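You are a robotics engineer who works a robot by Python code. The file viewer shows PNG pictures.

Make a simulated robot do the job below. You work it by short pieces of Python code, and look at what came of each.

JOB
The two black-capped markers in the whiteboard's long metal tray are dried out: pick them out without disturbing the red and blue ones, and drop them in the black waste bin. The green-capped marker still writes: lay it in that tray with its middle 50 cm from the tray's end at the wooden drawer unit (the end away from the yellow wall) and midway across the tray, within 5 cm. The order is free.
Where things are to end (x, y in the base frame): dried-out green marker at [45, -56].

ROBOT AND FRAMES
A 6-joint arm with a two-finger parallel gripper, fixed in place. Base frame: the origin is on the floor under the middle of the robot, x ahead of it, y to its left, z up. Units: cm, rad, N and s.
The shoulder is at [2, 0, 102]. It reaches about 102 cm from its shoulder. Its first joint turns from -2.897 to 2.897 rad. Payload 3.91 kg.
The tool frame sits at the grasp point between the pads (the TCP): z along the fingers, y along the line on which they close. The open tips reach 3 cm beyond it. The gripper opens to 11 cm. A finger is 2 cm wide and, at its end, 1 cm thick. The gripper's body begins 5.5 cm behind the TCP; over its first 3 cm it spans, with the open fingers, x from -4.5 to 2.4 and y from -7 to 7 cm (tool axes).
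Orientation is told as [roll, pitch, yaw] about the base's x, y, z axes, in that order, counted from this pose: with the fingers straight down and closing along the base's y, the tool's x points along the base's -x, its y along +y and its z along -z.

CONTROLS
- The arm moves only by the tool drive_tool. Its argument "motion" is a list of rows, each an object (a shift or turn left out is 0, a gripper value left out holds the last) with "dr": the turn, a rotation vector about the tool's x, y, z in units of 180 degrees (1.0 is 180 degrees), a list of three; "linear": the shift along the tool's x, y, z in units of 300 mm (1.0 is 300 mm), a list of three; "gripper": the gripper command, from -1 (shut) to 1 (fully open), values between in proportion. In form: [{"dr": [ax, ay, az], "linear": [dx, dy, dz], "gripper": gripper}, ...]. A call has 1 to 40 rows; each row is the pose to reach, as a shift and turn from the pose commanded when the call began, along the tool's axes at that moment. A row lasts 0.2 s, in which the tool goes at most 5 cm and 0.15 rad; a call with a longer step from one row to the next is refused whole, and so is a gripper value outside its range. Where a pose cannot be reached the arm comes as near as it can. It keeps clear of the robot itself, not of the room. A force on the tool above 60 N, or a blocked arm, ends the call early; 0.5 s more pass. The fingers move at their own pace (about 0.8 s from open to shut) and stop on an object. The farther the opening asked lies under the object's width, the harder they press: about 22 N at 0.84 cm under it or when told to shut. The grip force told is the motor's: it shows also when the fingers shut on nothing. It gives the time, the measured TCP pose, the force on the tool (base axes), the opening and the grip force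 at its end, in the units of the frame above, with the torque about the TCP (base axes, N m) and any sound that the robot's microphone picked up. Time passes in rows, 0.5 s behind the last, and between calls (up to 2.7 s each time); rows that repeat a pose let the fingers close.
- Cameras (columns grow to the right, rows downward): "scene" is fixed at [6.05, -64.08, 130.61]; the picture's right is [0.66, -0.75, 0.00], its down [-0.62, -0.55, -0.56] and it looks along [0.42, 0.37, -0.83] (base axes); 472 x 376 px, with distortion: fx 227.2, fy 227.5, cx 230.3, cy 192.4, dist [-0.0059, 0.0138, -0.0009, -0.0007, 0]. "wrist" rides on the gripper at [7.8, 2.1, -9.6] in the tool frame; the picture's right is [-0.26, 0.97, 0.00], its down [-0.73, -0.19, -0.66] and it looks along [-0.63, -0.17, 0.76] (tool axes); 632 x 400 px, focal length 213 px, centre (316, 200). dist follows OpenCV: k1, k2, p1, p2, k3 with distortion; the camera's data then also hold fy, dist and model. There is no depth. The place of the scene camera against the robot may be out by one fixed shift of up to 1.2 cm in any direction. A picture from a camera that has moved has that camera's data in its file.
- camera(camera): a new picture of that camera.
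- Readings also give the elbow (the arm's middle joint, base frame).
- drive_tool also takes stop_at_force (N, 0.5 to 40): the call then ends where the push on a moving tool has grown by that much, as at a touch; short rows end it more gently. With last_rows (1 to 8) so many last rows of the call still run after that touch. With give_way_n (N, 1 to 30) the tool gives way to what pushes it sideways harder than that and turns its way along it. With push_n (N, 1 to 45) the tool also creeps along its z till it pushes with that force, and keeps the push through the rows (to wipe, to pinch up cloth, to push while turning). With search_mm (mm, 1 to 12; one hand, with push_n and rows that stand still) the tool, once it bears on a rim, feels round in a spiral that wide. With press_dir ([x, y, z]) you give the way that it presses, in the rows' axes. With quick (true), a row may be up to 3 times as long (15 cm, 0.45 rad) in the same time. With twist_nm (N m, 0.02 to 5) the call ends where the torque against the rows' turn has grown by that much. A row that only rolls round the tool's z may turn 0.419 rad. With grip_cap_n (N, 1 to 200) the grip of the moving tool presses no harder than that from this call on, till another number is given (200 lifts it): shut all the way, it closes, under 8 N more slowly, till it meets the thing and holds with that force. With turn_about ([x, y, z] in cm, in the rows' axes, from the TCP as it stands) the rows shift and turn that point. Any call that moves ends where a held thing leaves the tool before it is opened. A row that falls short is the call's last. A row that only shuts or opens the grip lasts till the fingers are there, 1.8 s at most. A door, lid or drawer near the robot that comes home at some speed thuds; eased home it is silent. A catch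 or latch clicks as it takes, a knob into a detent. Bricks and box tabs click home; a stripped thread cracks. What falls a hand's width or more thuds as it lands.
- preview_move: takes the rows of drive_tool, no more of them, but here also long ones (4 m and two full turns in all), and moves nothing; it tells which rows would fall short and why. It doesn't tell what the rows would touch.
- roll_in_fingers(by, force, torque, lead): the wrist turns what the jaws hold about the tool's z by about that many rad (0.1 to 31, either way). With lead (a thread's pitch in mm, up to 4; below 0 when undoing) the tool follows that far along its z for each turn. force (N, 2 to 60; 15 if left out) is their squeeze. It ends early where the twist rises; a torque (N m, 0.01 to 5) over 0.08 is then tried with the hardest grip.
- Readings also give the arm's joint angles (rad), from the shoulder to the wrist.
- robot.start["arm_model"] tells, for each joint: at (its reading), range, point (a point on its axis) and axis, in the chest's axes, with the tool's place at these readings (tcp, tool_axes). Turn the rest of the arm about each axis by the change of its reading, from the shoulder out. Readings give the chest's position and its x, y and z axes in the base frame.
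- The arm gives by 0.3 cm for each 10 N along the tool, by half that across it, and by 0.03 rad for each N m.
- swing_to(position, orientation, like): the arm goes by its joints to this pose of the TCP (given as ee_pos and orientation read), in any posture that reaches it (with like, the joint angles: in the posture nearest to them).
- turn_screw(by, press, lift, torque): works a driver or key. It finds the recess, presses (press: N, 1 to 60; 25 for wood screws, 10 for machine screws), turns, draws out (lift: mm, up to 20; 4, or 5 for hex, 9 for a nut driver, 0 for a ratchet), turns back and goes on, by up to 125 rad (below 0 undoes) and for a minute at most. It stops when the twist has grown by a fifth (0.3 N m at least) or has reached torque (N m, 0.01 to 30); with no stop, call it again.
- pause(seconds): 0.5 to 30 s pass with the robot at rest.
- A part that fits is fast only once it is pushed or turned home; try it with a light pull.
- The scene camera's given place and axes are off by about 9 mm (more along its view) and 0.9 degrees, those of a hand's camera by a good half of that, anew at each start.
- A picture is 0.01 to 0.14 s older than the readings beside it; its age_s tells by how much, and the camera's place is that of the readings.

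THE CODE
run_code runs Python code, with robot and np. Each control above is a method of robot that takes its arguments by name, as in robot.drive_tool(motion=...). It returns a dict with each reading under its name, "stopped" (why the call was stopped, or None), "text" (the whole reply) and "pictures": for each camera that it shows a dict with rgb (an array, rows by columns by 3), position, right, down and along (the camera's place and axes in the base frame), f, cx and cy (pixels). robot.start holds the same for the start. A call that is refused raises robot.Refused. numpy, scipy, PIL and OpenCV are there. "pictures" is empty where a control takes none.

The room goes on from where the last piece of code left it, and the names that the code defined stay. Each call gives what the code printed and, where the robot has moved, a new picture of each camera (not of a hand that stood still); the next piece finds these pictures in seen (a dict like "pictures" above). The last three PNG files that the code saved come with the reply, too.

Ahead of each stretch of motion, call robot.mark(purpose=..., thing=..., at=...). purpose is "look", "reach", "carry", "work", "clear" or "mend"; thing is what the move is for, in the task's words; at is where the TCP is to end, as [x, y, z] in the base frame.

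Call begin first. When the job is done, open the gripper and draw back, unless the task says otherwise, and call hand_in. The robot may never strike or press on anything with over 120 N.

Request:
begin()

```text
The code runs in /workdir/runs/start0.
time: 0.0
ee_pos: [30.11, -43.94, 100.84]
orientation: [0.0, 0.0, 0.0]
ft_force: [-0.6, 0.6, -0.4]
moment: [-0.01, 0.0, 0.03]
width: 11.01
grasp_force: 0.1
joint angles: [1.004, 0.485, 0.0, 1.51, 0.0, 1.147, -1.004]
elbow: [10.96, -14.19, 140.72]
chest position: [-0.01, -0.03, 101.97]
chest axes: [[1.0, 0.0002, 0.0], [-0.0002, 1.0, 0.0], [0.0, 0.0, 1.0]]
at 0 s; pictures: scene, wrist
```

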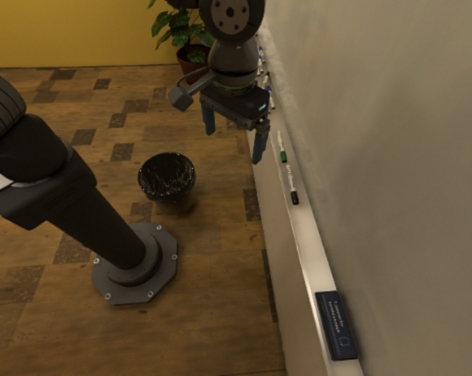

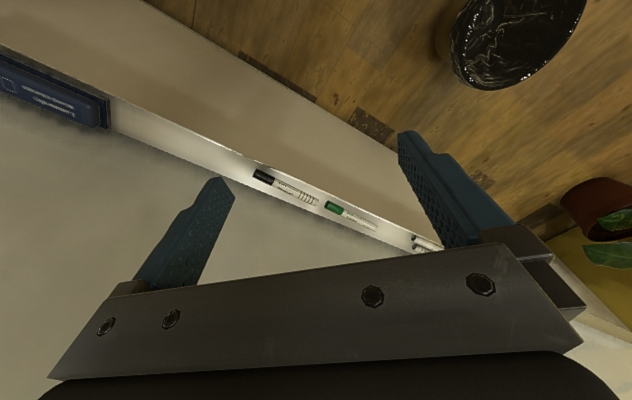

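```python
from PIL import Image
import cv2
s=robot.start
print(s.keys())
for k,v in s.items():
    if k!='pictures': print(k,v)
for n,p in s['pictures'].items():
    print(n,{k:v for k,v in p.items() if k!='rgb'})
    im=Image.fromarray(p['rgb']); im.resize((im.width*3,im.height*3),Image.LANCZOS).save(n+'.png')
```

```text
dict_keys(['stopped', 'text', 'time', 'ee_pos', 'orientation', 'ft_force', 'moment', 'width', 'grasp_force', 'joint angles', 'elbow', 'chest position', 'chest axes', 'pictures', 'arm_model'])
stopped None
text time: 0.0
ee_pos: [30.11, -43.94, 100.84]
orientation: [0.0, 0.0, 0.0]
ft_force: [-0.6, 0.6, -0.4]
moment: [-0.01, 0.0, 0.03]
width: 11.01
grasp_force: 0.1
joint angles: [1.004, 0.485, 0.0, 1.51, 0.0, 1.147, -1.004]
elbow: [10.96, -14.19, 140.72]
chest position: [-0.01, -0.03, 101.97]
chest axes: [[1.0, 0.0002, 0.0], [-0.0002, 1.0, 0.0], [0.0, 0.0, 1.0]]
time 0.0
ee_pos [30.11, -43.94, 100.84]
orientation [0.0, 0.0, 0.0]
ft_force [-0.6, 0.6, -0.4]
moment [-0.01, 0.0, 0.03]
width 11.01
grasp_force 0.1
joint angles [1.004, 0.485, 0.0, 1.51, 0.0, 1.147, -1.004]
elbow [10.96, -14.19, 140.72]
chest position [-0.01, -0.03, 101.97]
chest axes [[1.0, 0.0002, 0.0], [-0.0002, 1.0, 0.0], [0.0, 0.0, 1.0]]
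arm_model {'at': [1.00322, 0.4845, 0.0, 1.50954, -0.00017, 1.14738, -1.00304], 'range': [[-2.86234, 2.86234], [-1.46608, 2.05949], [0.0, 0.0], [0.03491, 2.6529], [-2.86234, 2.86234], [-2.00713, 2.00713], [-3.00197, 3.00197]], 'point': [[2.0, 0.0, -17.0], [2.0, 0.0, 0.0], [5.15, -4.95, 11.15], [11.09, -14.25, 38.56], [16.7, -23.06, 30.57], [30.03, -43.97, 19.4], [30.03, -43.97, 12.4]], 'axis': [[0.0, 0.0, -1.0], [0.8432, 0.5376, 0.0], [0.0, 0.0, 0.0], [0.8432, 0.5376, 0.0], [0.4902, -0.7688, -0.4107], [0.8431, 0.5377, -0.0002], [0.0, -0.0003, -1.0]], 'slides': [False, False, False, False, False, False, False], 'tcp': [30.03, -43.97, -1.1], 'tool_axes': [[-1.0, 0.0001, 0.0], [0.0001, 1.0, -0.0003], [0.0, -0.0003, -1.0]]}
scene {'position': array([  6.05, -64.08, 130.61]), 'right': array([ 0.6632, -0.7484,  0.    ]), 'down': array([-0.6189, -0.5484, -0.5623]), 'along': array([ 0.4209,  0.373 , -0.8269]), 'f': 227.2, 'cx': 230.3, 'cy': 192.4, 'fy': 227.5, 'dist': array([-0.0059,  0.0138, -0.0009, -0.0007,  0.    ]), 'model': 'radial', 'age_s': 0.102}
wrist {'position': array([ 22.26, -41.82, 110.51]), 'right': array([2.566e-01, 9.665e-01, 1.000e-04]), 'down': array([ 0.7298, -0.1939,  0.6555]), 'along': array([ 0.6336, -0.1681, -0.7552]), 'f': 212.7, 'cx': 316.0, 'cy': 200.0, 'age_s': 0.018}
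at 0 s; pictures: scene.png, wrist.png
```

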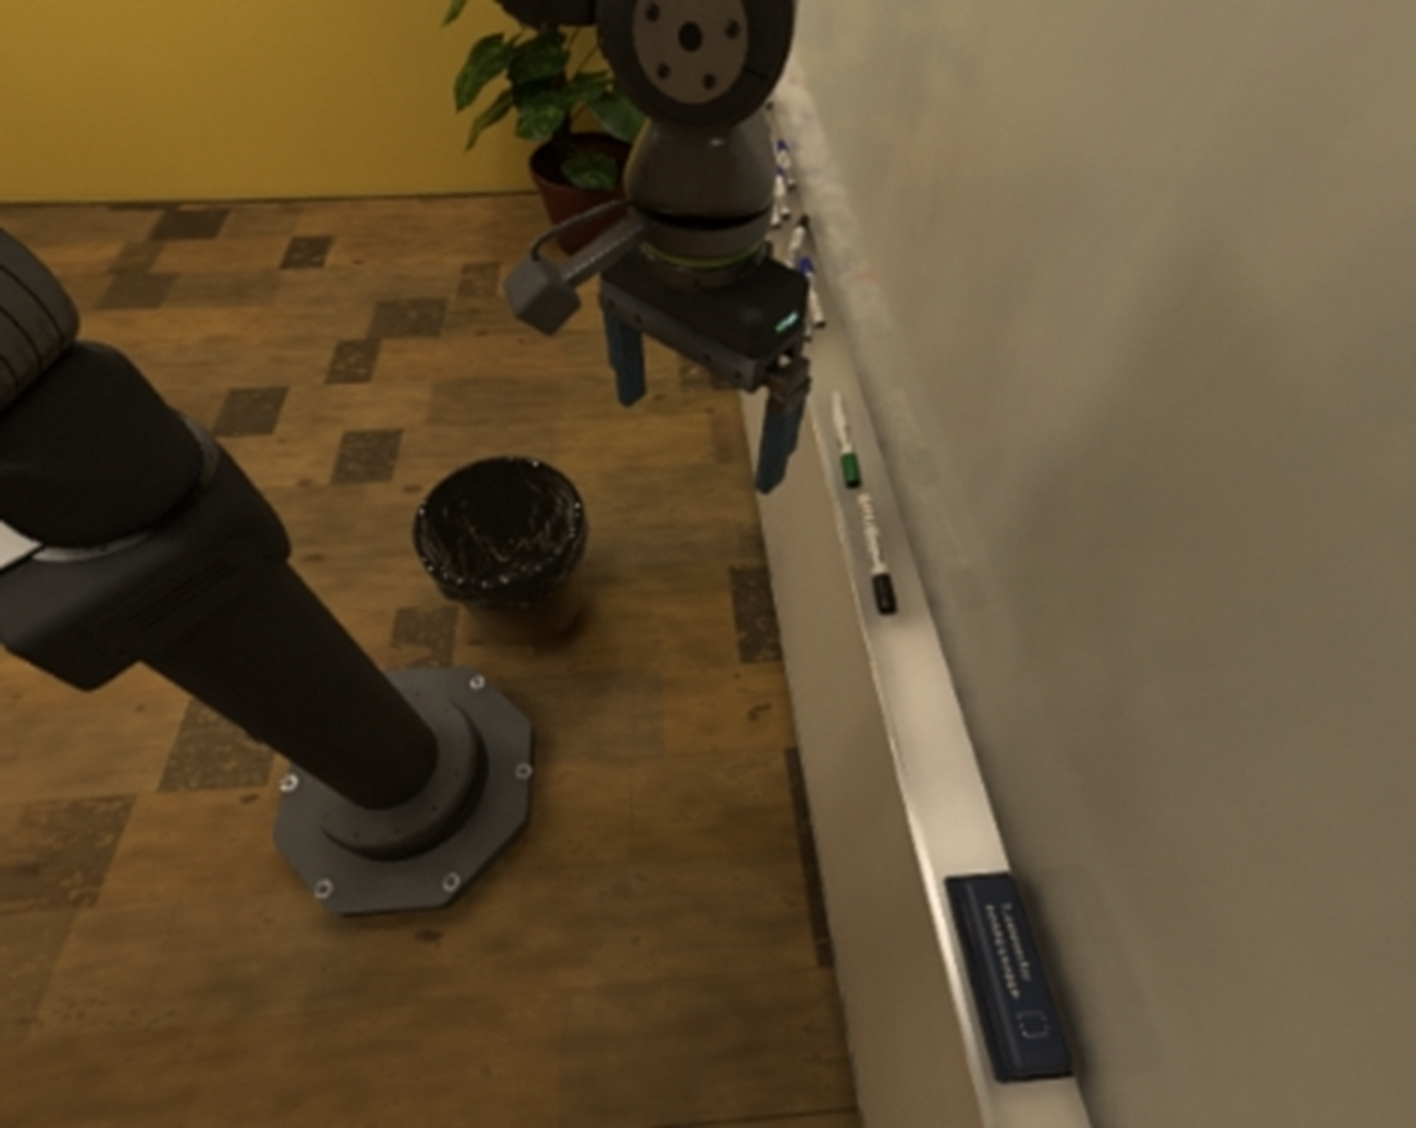

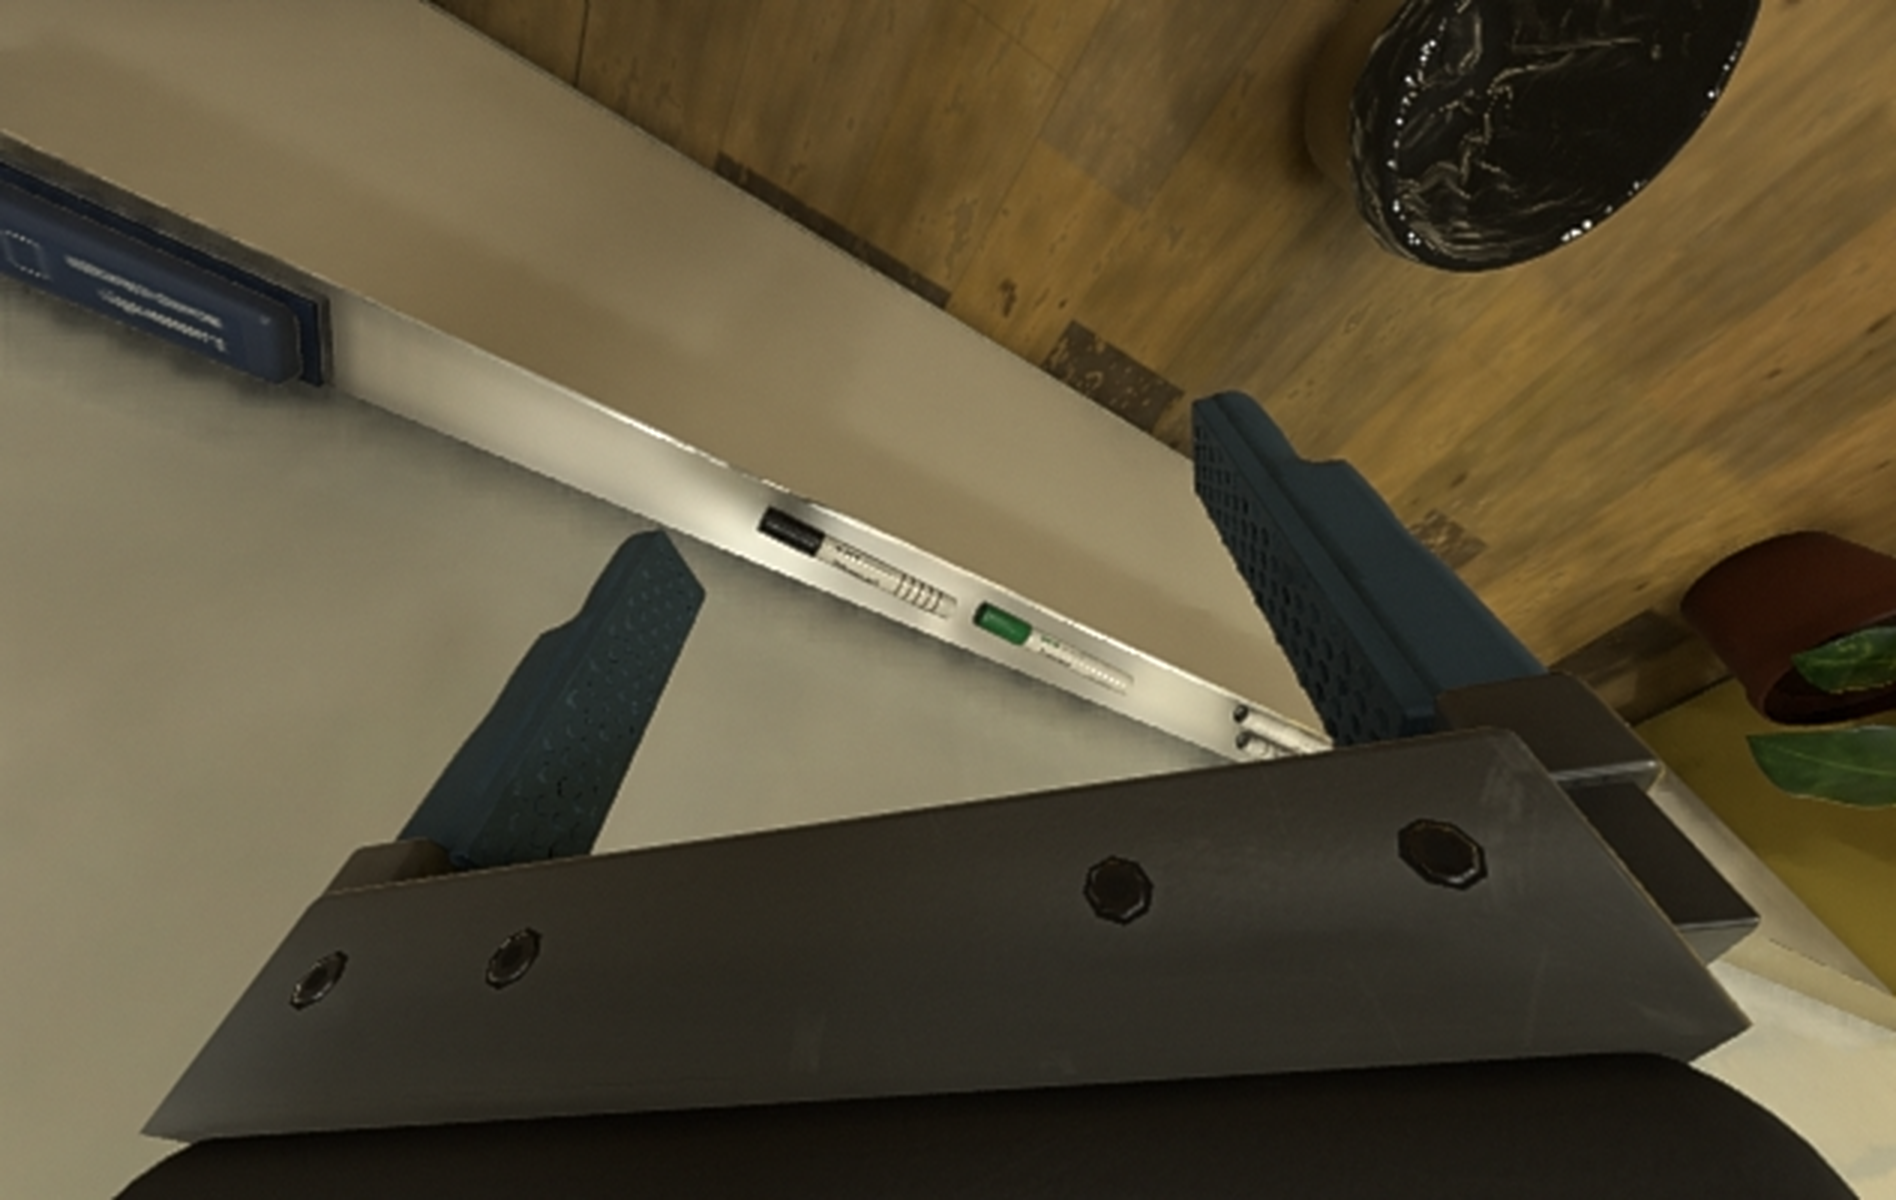

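```python
def ray(p,u,v):
    if 'dist' in p and p.get('dist') is not None:
        K=np.array([[p['f'],0,p['cx']],[0,p.get('fy',p['f']),p['cy']],[0,0,1]])
        x,y=cv2.undistortPoints(np.array([[[u,v]]],float),K,np.array(p['dist'])).ravel()
    else:
        x=(u-p['cx'])/p['f']; y=(v-p['cy'])/p['f']
    d=x*np.array(p['right'])+y*np.array(p['down'])+np.array(p['along'])
    return np.array(p['position'],float),d/np.linalg.norm(d)
def proj(p,P):
    d=np.array(P,float)-p['position']
    x,y,z=d@p['right'],d@p['down'],d@p['along']
    if 'dist' in p and p.get('dist') is not None:
        K=np.array([[p['f'],0,p['cx']],[0,p.get('fy',p['f']),p['cy']],[0,0,1]])
        return cv2.projectPoints(np.array([[x,y,z]]),np.zeros(3),np.zeros(3),K,np.array(p['dist']))[0].ravel()
    return np.array([p['cx']+p['f']*x/z,p['cy']+p['f']*y/z])
def tri(*rs):
    A=np.zeros((3,3));b=np.zeros(3)
    for o,d in rs:
        M=np.eye(3)-np.outer(d,d);A+=M;b+=M@o
    P=np.linalg.solve(A,b)
    return P,[round(float(np.linalg.norm(np.cross(P-o,d))),2) for o,d in rs]
def atz(p,u,v,z):
    o,d=ray(p,u,v);return o+d*(z-o[2])/d[2]
def crop(p,box,k,name):
    im=Image.fromarray(p['rgb']).crop(box); im.resize((im.width*k,im.height*k),Image.BICUBIC).save(name)
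np.set_printoptions(precision=2,suppress=True)
S0=s['pictures']['scene'];W0=s['pictures']['wrist']
def c3(x): return (x+.5)/3-.5
for n,a,b in [('blackcap',(884,594),(791,531)),('greencap',(850,470),(1003,623)),('blackend',(863,495),(955,607)),('greenend',(837,393),(1132,685)),('eraser c1',(948,879),(328,297)),('eraser c2',(1008,872),(323,386))]:
    print(n,*tri(ray(S0,c3(a[0]),c3(a[1])),ray(W0,c3(b[0]),c3(b[1]))))
for a in [(740,400),(790,700),(860,1120)]: print('floorline',atz(S0,c3(a[0]),c3(a[1]),0))
for a in [(430,0),(1190,455)]: print('floorline w',atz(W0,c3(a[0]),c3(a[1]),0))
crop(S0,(220,10,320,140),9,'a.png');crop(W0,(230,140,460,280),7,'b.png')
```

```text
blackcap [ 39.84 -55.4   81.88] [0.54, 0.54]
greencap [ 49.42 -45.46  82.16] [0.61, 0.61]
blackend [ 47.66 -48.06  81.97] [0.69, 0.69]
greenend [ 58.46 -37.97  81.26] [0.7, 0.7]
eraser c1 [ 23.87 -70.84  80.53] [0.68, 0.68]
eraser c2 [ 26.8  -73.63  81.32] [0.52, 0.52]
floorline [126.9   24.89   0.  ]
floorline [ 63.22 -40.53   0.  ]
floorline [ 15.62 -89.43   0.  ]
floorline w [   1.13 -103.94    0.  ]
floorline w [ 91.06 -12.36   0.  ]
at 0 s; pictures: a.png, b.png
```

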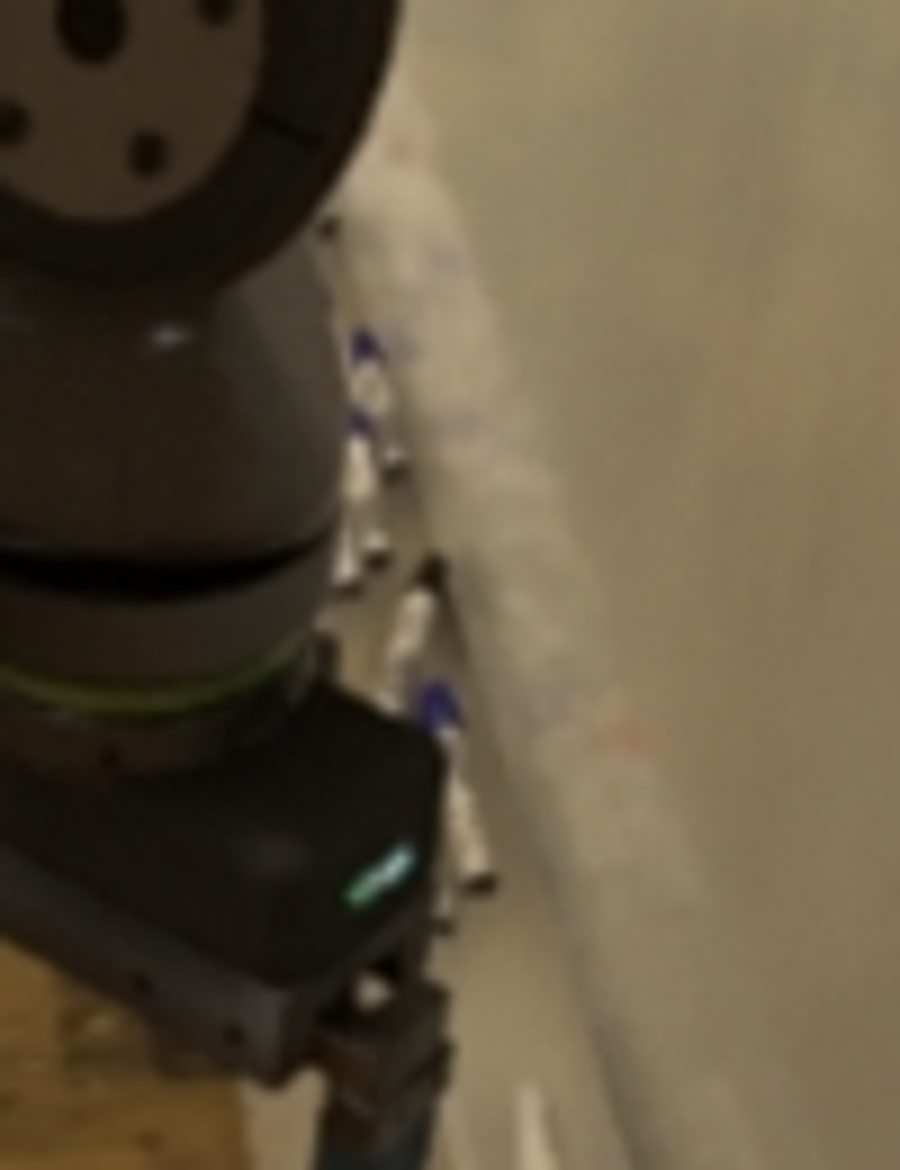

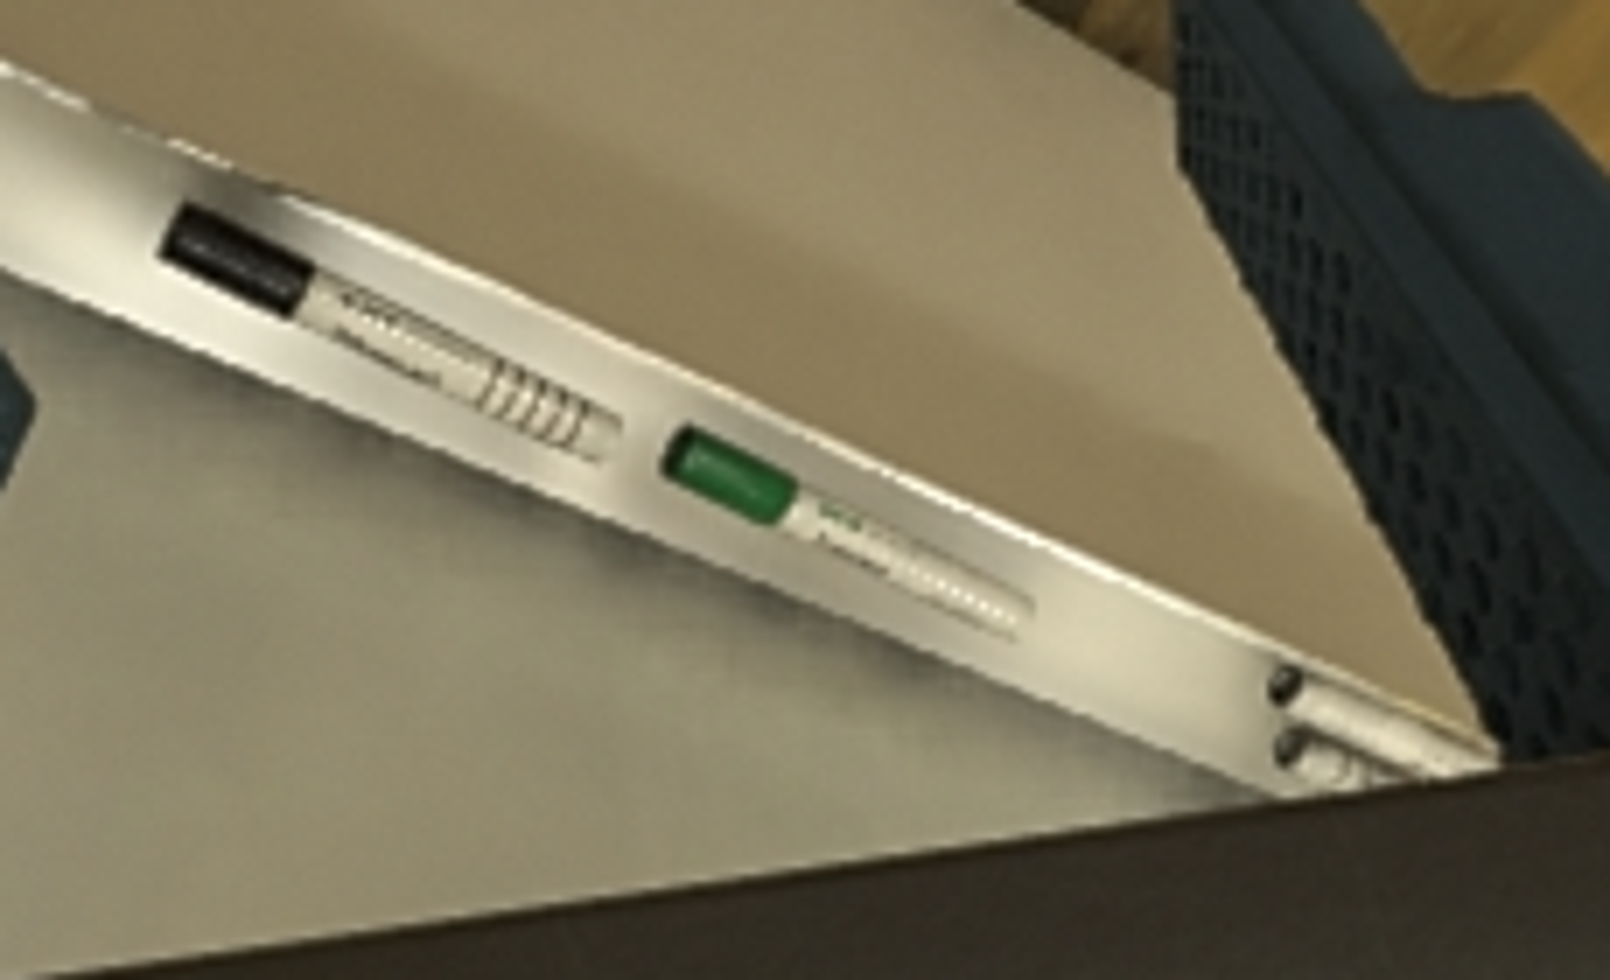

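```python
from scipy.spatial.transform import Rotation as Rot
R0=np.diag([-1.,1,-1])
def Rof(o): return Rot.from_euler('xyz',o).as_matrix()@R0
def toolcam(p,r):
    R=Rof(r['orientation']);q=dict(p)
    q['position']=R.T@(p['position']-np.array(r['ee_pos']))
    for k in('right','down','along'): q[k]=R.T@p[k]
    return q
WT=toolcam(W0,s);print({k:v for k,v in WT.items() if k!='rgb'})
def atplane(p,u,v,nrm,c):
    o,d=ray(p,u,v);nrm=np.array(nrm,float);return o+d*(c-o@nrm)/(d@nrm)
for a in [(325,897),(1515,730),(143,1133),(1750,1025),(1690,1058),(200,1140)]:
    print('body',a,atplane(WT,c3(a[0]),c3(a[1]),[1,0,0],2.4))
for a in [(662,531),(705,595),(465,870),(592,852)]:
    print('L finger',a,atplane(WT,c3(a[0]),c3(a[1]),[0,1,0],-5.5))
for a in [(1193,402),(1196,490),(1340,745),(1405,735)]:
    print('R finger',a,atplane(WT,c3(a[0]),c3(a[1]),[0,1,0],5.5))
ang=np.radians(45.6);T=np.array([np.cos(ang),np.sin(ang),0]);N=np.array([np.sin(ang),-np.cos(ang),0]);Z=np.array([0,0,1.])
def tn(P): return np.array([P@T,P@N,P[2]])
def xyz(t,n,z): return t*T+n*N+z*Z
for nm,a in [('black2cap',(432,570)),('black2low',(392,705)),('bluecap',(436,705)),('blueend',(480,880)),('other end',(440,920)),('e',(347,585)),('e',(376,555)),('e',(395,465)),('far',(327,228))]:
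    print(nm,tn(atz(S0,220+(a[0]+.5)/9-.5,10+(a[1]+.5)/9-.5,82)))
print('bottom',tn(atz(S0,330,375,81)),tn(atz(S0,363,375,81)))
print('target',tn(np.array([45,-56,0.])))
crop(W0,(380,110,600,330),6,'a.png');crop(W0,(90,160,260,310),7,'b.png');crop(S0,(155,0,295,175),7,'c.png')
```

```text
{'position': array([ 7.85,  2.12, -9.67]), 'right': array([-0.26,  0.97, -0.  ]), 'down': array([-0.73, -0.19, -0.66]), 'along': array([-0.63, -0.17,  0.76]), 'f': 212.7, 'cx': 316.0, 'cy': 200.0, 'age_s': 0.018}
body (325, 897) [ 2.4  -6.97 -6.26]
body (1515, 730) [ 2.4   5.63 -6.31]
body (143, 1133) [ 2.4  -7.09 -8.43]
body (1750, 1025) [ 2.4   5.59 -8.46]
body (1690, 1058) [ 2.4   5.18 -8.6 ]
body (200, 1140) [ 2.4  -6.3  -8.51]
L finger (662, 531) [ 2.11 -5.5   1.17]
L finger (705, 595) [ 0.33 -5.5   1.16]
L finger (465, 870) [ 2.06 -5.5  -5.96]
L finger (592, 852) [ 0.31 -5.5  -4.84]
R finger (1193, 402) [1.35 5.5  2.71]
R finger (1196, 490) [-0.69  5.5   2.58]
R finger (1340, 745) [-0.64  5.5  -4.27]
R finger (1405, 735) [ 1.04  5.5  -5.34]
black2cap [48.26 70.57 82.  ]
black2low [37.9  67.18 82.  ]
bluecap [37.77 69.01 82.  ]
blueend [25.93 68.76 82.  ]
other end [23.61 66.82 82.  ]
e [47.29 66.6  82.  ]
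e [49.69 68.26 82.  ]
e [57.58 70.33 82.  ]
far [82.95 70.52 82.  ]
bottom [-46.63  65.86  81.  ] [-46.97  71.44  81.  ]
target [-8.53 71.33  0.  ]
at 0 s; pictures: a.png, b.png, c.png
```

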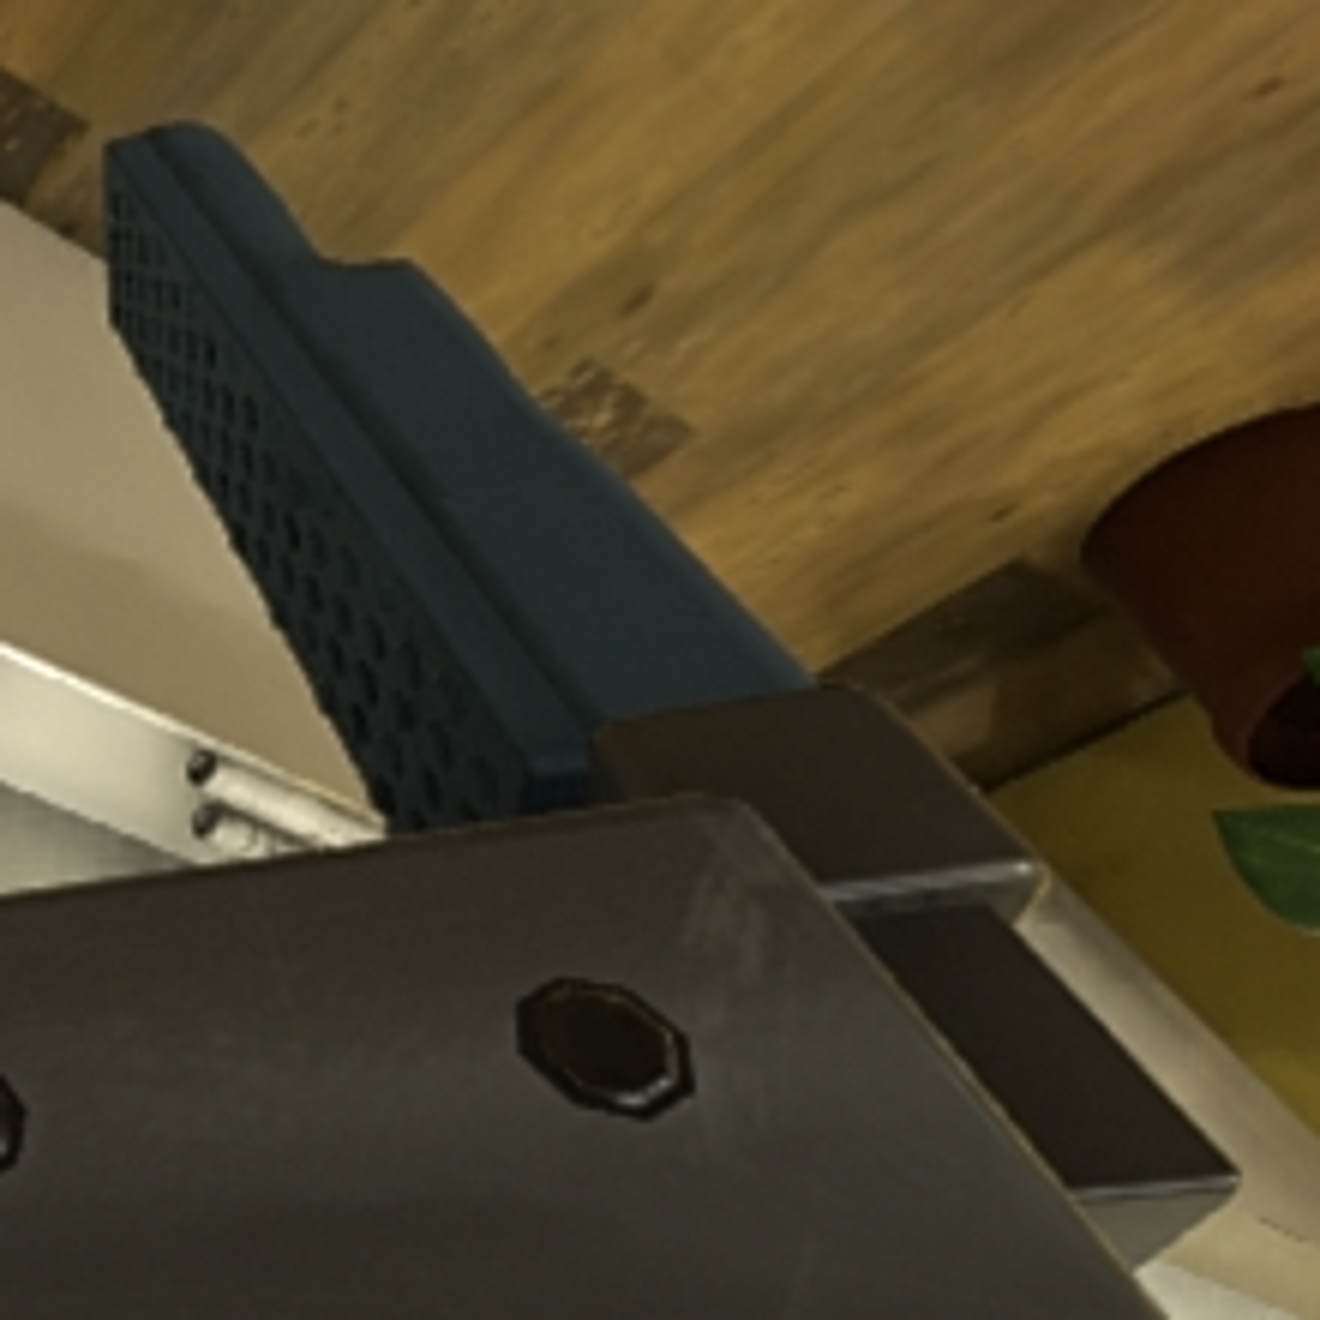

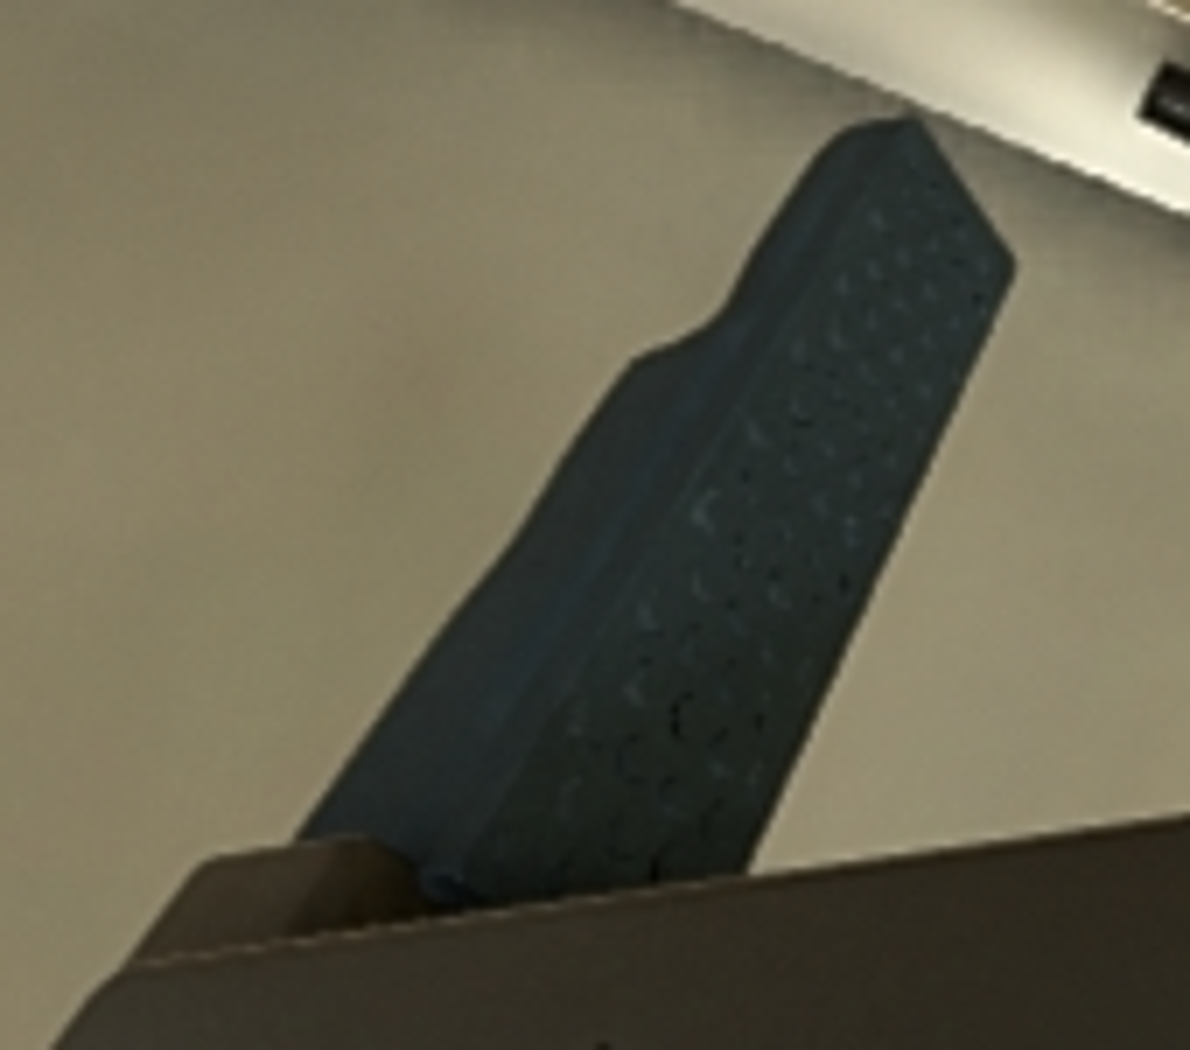

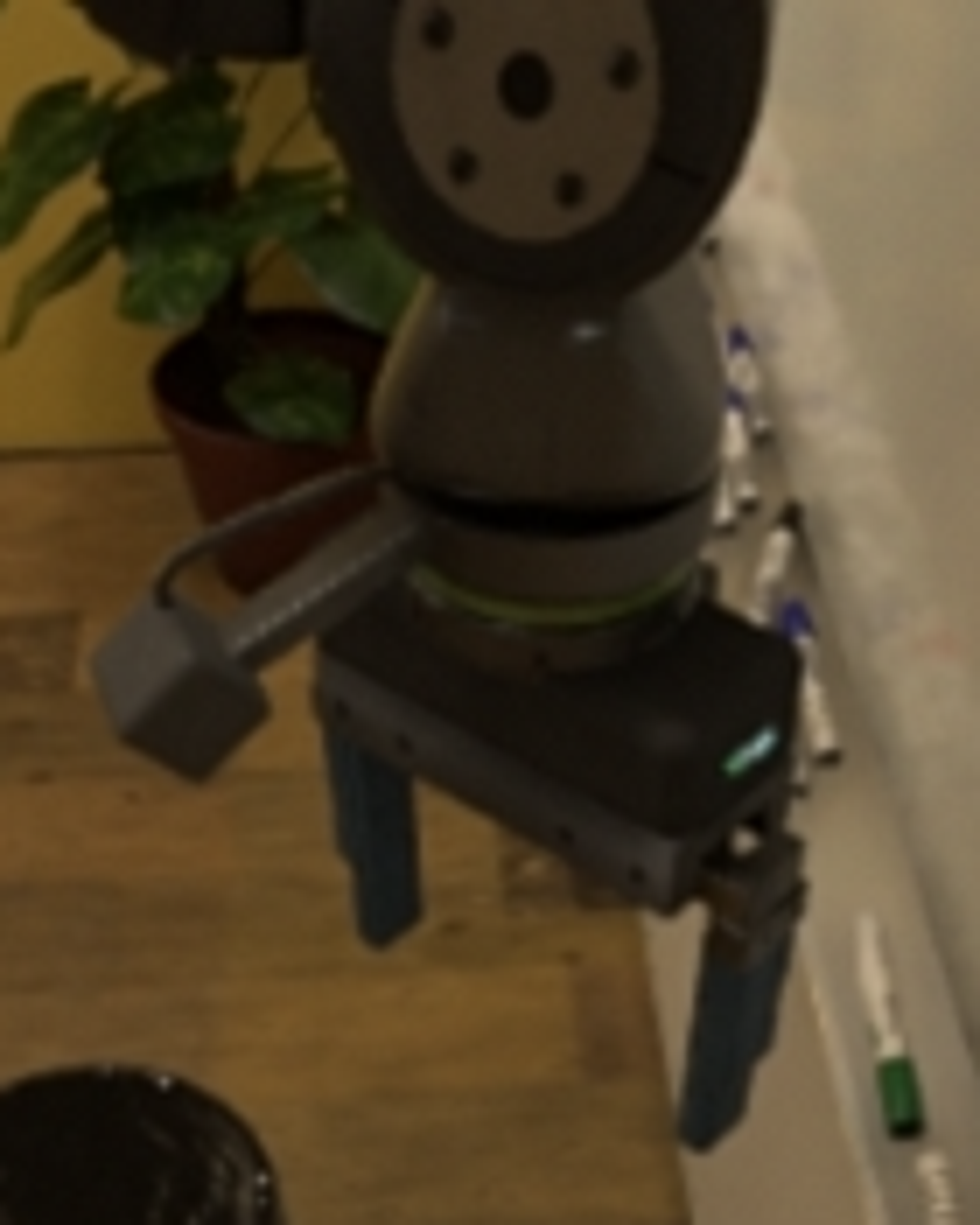

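```python
from scipy.optimize import least_squares
def cc(box,k,a): return np.array([box[0]+(a[0]+.5)/k-.5,box[1]+(a[1]+.5)/k-.5])
obs={'L+':cc((90,160),7,(914,117)),'L-':cc((90,160),7,(1018,265)),'R+':cc((380,110),6,(104,143)),'R-':cc((380,110),6,(108,320)),
'b1L':cc((90,160),7,(120,968)),'b1R':cc((380,110),6,(750,793)),'b2L':c3(np.array([141,1133])),'b2R':c3(np.array([1752,1024])),
's1L':c3(np.array([318,980])),'s2L':c3(np.array([513,958])),'s2R':c3(np.array([1118,889])),'s1R':c3(np.array([1442,853]))}
def adj(p,x):
    q=dict(p);Rm=Rot.from_rotvec(x[3:6]).as_matrix();q['position']=p['position']+x[:3]
    for k in('right','down','along'): q[k]=Rm@p[k]
    return q
def model(g):
    w,zt,xb,yb,zb1,zb2,y1,y2,zs=g
    return {'L+':(w,-5.5,zt),'L-':(-w,-5.5,zt),'R+':(w,5.5,zt),'R-':(-w,5.5,zt),'b1L':(xb,-yb,zb1),'b1R':(xb,yb,zb1),'b2L':(xb,-yb,zb2),'b2R':(xb,yb,zb2),'s1L':(xb,-y1,zs),'s1R':(xb,y1,zs),'s2L':(xb,-y2,zs),'s2R':(xb,y2,zs)}
def res(x):
    q=adj(WT,x);m=model(x[6:])
    r=[(proj(q,m[k])-(obs[k]+.5))/0.7 for k in obs]
    return np.concatenate(r+[x[:3]/.35,x[3:6]/.006,[(x[7]-3)/.15,(x[8]-2.4)/.15]])
f=least_squares(res,[0,0,0,0,0,0,.9,3,2.4,6.3,-6.3,-8.4,5.3,2.5,-7.3])
np.set_printoptions(precision=3,suppress=True)
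print(f.x,np.degrees(f.x[3:6]));print(f.fun);print(np.sqrt(np.diag(np.linalg.inv(f.jac.T@f.jac))))
xw=f.x[:6].copy();WTc=adj(WT,xw)
for a in [(104,143),(150,128),(185,120),(215,128),(250,170),(320,260),(410,260),(600,460),(815,685)]:
    print(atplane(WTc,*(cc((380,110),6,a)+.5),[1,0,0],1.0))
```

```text
[-0.908  0.403  1.174  0.005 -0.002  0.006  0.958  2.784  2.309  5.439
 -5.615 -7.473  4.564  2.504 -6.461] [ 0.309 -0.108  0.35 ]
[ 0.529 -0.24   0.607  0.674 -0.197  0.154 -0.241 -0.532 -2.99   0.726
 -2.677 -0.421 -0.22  -1.432  0.677  0.325  1.447  0.155  1.179  0.139
  0.856  0.387  0.745  0.059 -2.594  1.151  3.355  0.897 -0.314  1.018
 -1.438 -0.606]
[0.064 0.036 0.147 0.001 0.005 0.002 0.025 0.138 0.065 0.052 0.146 0.144
 0.046 0.028 0.144]
[1.    5.489 2.714]
[1.    5.916 2.786]
[1.    6.22  2.777]
[1.    6.388 2.5  ]
[1.    6.386 1.651]
[1.    6.352 0.133]
[ 1.     6.875 -0.115]
[ 1.     6.882 -2.505]
[ 1.     6.893 -4.288]
at 0 s; pictures: none, as the robot has not moved
```

```python
def res2(x):
    q=adj(WT,x);q['f']=x[15];m=model(x[6:15])
    r=[(proj(q,m[k])-(obs[k]+.5))/(2 if k[:2]=='b1' else .7) for k in obs]
    return np.concatenate(r+[x[:3]/1,x[3:6]/.01,[(x[7]-3)/.15,(x[8]-2.4)/.15]])
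f2=least_squares(res2,list(f.x)+[212.7]);print(f2.x,f2.fun,np.sqrt(np.diag(np.linalg.inv(f2.jac.T@f2.jac))))
def wcam(r,rgb=None,C=None):
    C=C or WTc
    R=Rof(r['orientation']);q=dict(C);q['position']=np.array(r['ee_pos'])+R@C['position']
    for k in('right','down','along'): q[k]=R@C[k]
    q['cx']=C['cx']-.5;q['cy']=C['cy']-.5;q['rgb']=rgb
    return q
W0c=wcam(s,W0['rgb'])
for n,a,b in [('blackcap',(884,594),(791,531)),('greencap',(850,470),(1003,623)),('blackend',(863,495),(955,607)),('greenend',(837,393),(1132,685)),('eraser c1',(948,879),(328,297)),('eraser c2',(1008,872),(323,386))]:
    P,e=tri(ray(S0,c3(a[0]),c3(a[1])),ray(W0c,c3(b[0]),c3(b[1])));print(n,tn(P),e)
for P in [(1,5.5,3),(1,6.4,3),(-1,5.5,3),(1,-5.5,3),(1,-6.4,3),(-1,-6.4,3),(2.3,-5.44,-5.6),(2.3,5.44,-5.6)]:
    print(P,(proj(S0,np.array(s['ee_pos'])+R0@np.array(P))-[155,0]+.5)*7)
for z in (25,30,35):
    pts=np.array([atz(S0,c3(a),c3(b),z) for a,b in [(415,530),(587,520),(505,457),(500,597),(440,482),(560,472),(565,570),(440,580)]])
    pw=np.array([atz(W0c,c3(a),c3(b),z) for a,b in [(1762,0),(1720,100),(1640,195),(1570,245),(1470,272)]])
    for pp in(pts,pw):
        c=least_squares(lambda c:np.linalg.norm(pp[:,:2]-c[:2],axis=1)-c[2],[30,0,10]).x;print(z,c)
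```

```text
[ -0.793   0.454   1.293   0.006  -0.005   0.008   0.958   2.971   2.349
   5.492  -5.437  -7.326   4.608   2.528  -6.296 215.321] [ 0.132 -0.047  0.275  0.827 -0.128  0.036  0.003 -0.694 -1.382  0.279
 -0.926 -0.399 -0.832 -0.81  -0.246  0.333  0.709  0.36   0.496  0.242
  0.346  0.17   0.308 -0.326 -0.793  0.454  1.293  0.633 -0.499  0.794
 -0.194 -0.343] [0.239 0.133 0.316 0.004 0.008 0.004 0.025 0.148 0.087 0.2   0.17  0.215
 0.157 0.087 0.187 6.173]
blackcap [-10.93   67.75   80.744] [0.44, 0.44]
greencap [ 2.66  67.362 81.575] [0.58, 0.58]
blackend [-0.325 68.007 81.231] [0.64, 0.64]
greenend [13.82  68.359 81.141] [0.76, 0.76]
eraser c1 [-33.593  67.367  78.851] [0.54, 0.54]
eraser c2 [-33.541  71.512  79.7  ] [0.4, 0.4]
(1, 5.5, 3) [ 396.892 1009.913]
(1, 6.4, 3) [374.902 995.513]
(-1, 5.5, 3) [443.965 974.218]
(1, -5.5, 3) [ 693.759 1204.32 ]
(1, -6.4, 3) [ 720.6   1221.901]
(-1, -6.4, 3) [ 766.148 1178.337]
(2.3, -5.44, -5.6) [688.046 985.169]
(2.3, 5.44, -5.6) [336.645 777.575]
25 [44.87  20.716 17.354]
25 [44.401 18.661 16.221]
30 [43.032 16.701 16.532]
30 [43.143 15.099 15.259]
35 [41.194 12.687 15.71 ]
35 [41.884 11.537 14.298]
at 0 s; pictures: none, as the robot has not moved
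```

```python
from scipy.spatial.transform import Slerp
from scipy.interpolate import CubicSpline
cur=s;LOG=[(s,s['pictures'])]
def Rgrasp(tilt,yaw=0):
    th=np.radians(tilt);x=T.copy();z=-np.cos(th)*Z+np.sin(th)*N
    return Rot.from_rotvec(Z*np.radians(yaw)).as_matrix()@np.column_stack([x,np.cross(z,x),z])
def gw(w): return float(np.clip(w/5.5-1,-1,1))
def rows_from(poses,ws=None):
    p0=np.array(cur['ee_pos']);Rc=Rof(cur['orientation']);rows=[]
    for i,(p,R) in enumerate(poses):
        r={'linear':list(map(float,Rc.T@(p-p0)/30)),'dr':list(map(float,Rot.from_matrix(Rc.T@R).as_rotvec()/np.pi))}
        if ws is not None and ws[i] is not None: r['gripper']=gw(ws[i])
        rows.append(r)
    return rows
def path(wps,v=4.0,w=0.13,blend=4.0,ramp=2):
    # polyline with rounded corners, eased in and out
    P=[np.array(cur['ee_pos'],float)]+[np.array(a,float) for a,_ in wps];Rs=[Rof(cur['orientation'])]+[b for _,b in wps]
    d=[max(np.linalg.norm(P[i+1]-P[i])/v,Rot.from_matrix(Rs[i].T@Rs[i+1]).magnitude()/w,1e-3) for i in range(len(wps))]
    k=np.r_[0,np.cumsum(d)];sl=Slerp(k,Rot.from_matrix(Rs));P=np.array(P)
    lin=lambda u:np.array([np.interp(u,k,P[:,j]) for j in range(3)])
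    def pos(u):
        for i in range(1,len(k)-1):
            b=min(blend/v,d[i-1]/2,d[i]/2)
            if abs(u-k[i])<b:
                a=(u-k[i]+b)/(2*b);return (1-a)**2*lin(k[i]-b)+2*a*(1-a)*P[i]+a*a*lin(k[i]+b)
        return lin(u)
    n=int(np.ceil(k[-1]))+ramp
    sp=np.array([min(1,(i+1)/(ramp+1),(n-i)/(ramp+1)) for i in range(n)]);us=np.minimum(np.cumsum(sp)/sp.sum()*k[-1],k[-1])
    return [(pos(u),sl(u).as_matrix()) for u in us]
def go(poses,ws=None,**kw):
    global cur
    r=robot.drive_tool(motion=rows_from(poses,ws),**kw);cur=r
    LOG.append((r,r['pictures']));print(r['text']);print('tn',tn(np.array(r['ee_pos'])),'stopped',r['stopped'],list(r['pictures']));return r
RB=Rgrasp(20)
M1=xyz(-6.5,67.8,81);pre1=M1-RB[:,2]*(2.7+8)
print(tn(np.array(s['ee_pos'])),tn(pre1))
full=path([(pre1,RB)]);print(len(full));print(robot.preview_move(motion=rows_from(full))['text'])
a=0.38
pm=np.array(s['ee_pos'])*(1-.25)+pre1*.25;Rm=Slerp([0,1],Rot.from_matrix([R0,RB]))(a).as_matrix()
fake={'ee_pos':pm,'orientation':Rot.from_matrix(Rm@R0.T).as_euler('xyz')}
for t in (-70,-58,-30,0,20,40): print(t,proj(wcam(fake),xyz(t,68,80)))
```

```text
[-10.327  52.256 100.84 ] [-6.5   64.14  91.055]
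21
every row is in reach
-70 [ 44.765 278.222]
-58 [ 89.352 260.436]
-30 [212.148 211.451]
0 [383.498 143.097]
20 [530.973  84.267]
40 [717.304   9.937]
at 0 s; pictures: scene, wrist
```

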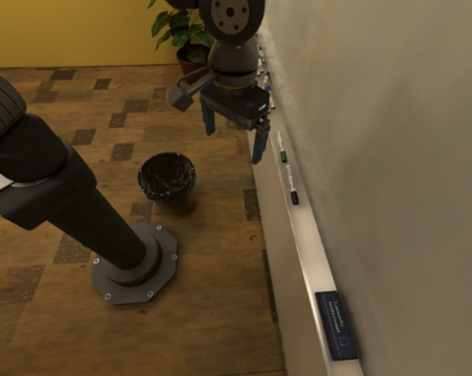

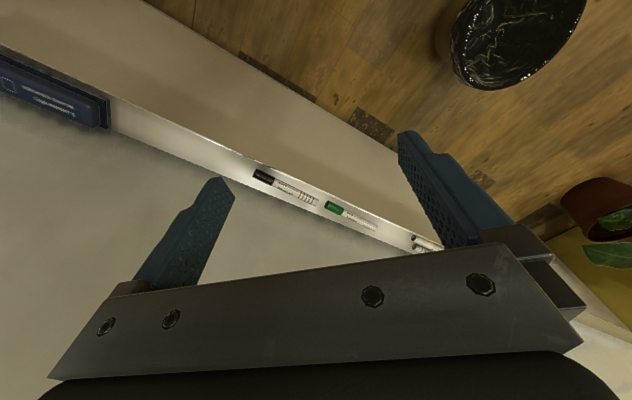

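```python
robot.mark(purpose='reach',thing='nearer black-capped marker',at=list(map(float,M1-RB[:,2]*2.7)))
ps=path([(pm,Rm)],ramp=1)
r=go(ps,list(np.linspace(11,3.2,len(ps)+1)[1:]))
```

```text
time: 2.1
ee_pos: [32.75, -45.48, 98.43]
orientation: [0.123, -0.105, -0.89]
ft_force: [0.1, 0.5, 0.1]
moment: [0.03, -0.03, -0.01]
width: 3.22
grasp_force: 0.0
joint angles: [1.026, 0.534, 0.0, 1.511, 0.161, 1.014, -0.222]
elbow: [11.44, -16.19, 139.56]
joints allow a turn about the tool's z of: [3.142, -2.793]
chest position: [-0.0, -0.04, 101.97]
chest axes: [[1.0, 0.0, -0.0001], [0.0, 1.0, 0.0002], [0.0001, -0.0002, 1.0]]
tn [-9.58 55.22 98.43] stopped None []
at 2 s; pictures: scene, wrist
```

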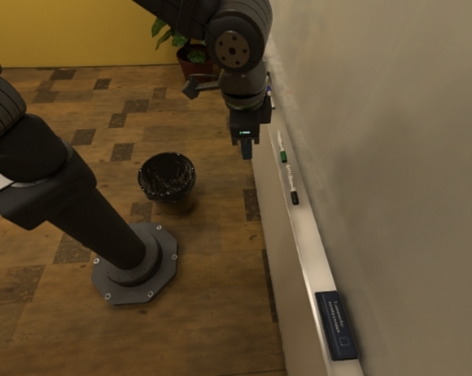

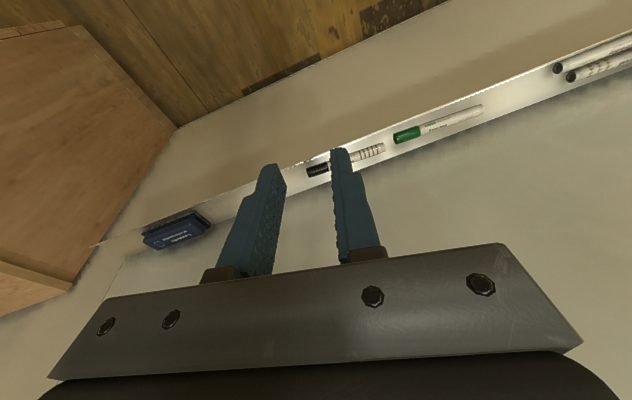

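```python
r1=cur;W1=seen['wrist'];S1=seen['scene']
print({k:v for k,v in W1.items() if k!='rgb'});print({k:v for k,v in toolcam(W1,r1).items() if k!='rgb'})
crop(W1,(70,190,230,290),10,'a.png');crop(W1,(240,90,500,220),7,'b.png');crop(W1,(470,10,632,140),8,'c.png')
```

```text
{'position': array([ 27.95, -38.06, 107.36]), 'right': array([0.899, 0.414, 0.144]), 'down': array([ 0.204, -0.685,  0.7  ]), 'along': array([ 0.388, -0.599, -0.7  ]), 'f': 212.7, 'cx': 316.0, 'cy': 200.0, 'age_s': 0.024}
{'position': array([ 7.803,  2.136, -9.612]), 'right': array([-0.258,  0.966,  0.001]), 'down': array([-0.73 , -0.194, -0.655]), 'along': array([-0.633, -0.169,  0.755]), 'f': 212.7, 'cx': 316.0, 'cy': 200.0, 'age_s': 0.024}
at 2 s; pictures: a.png, b.png, c.png
```

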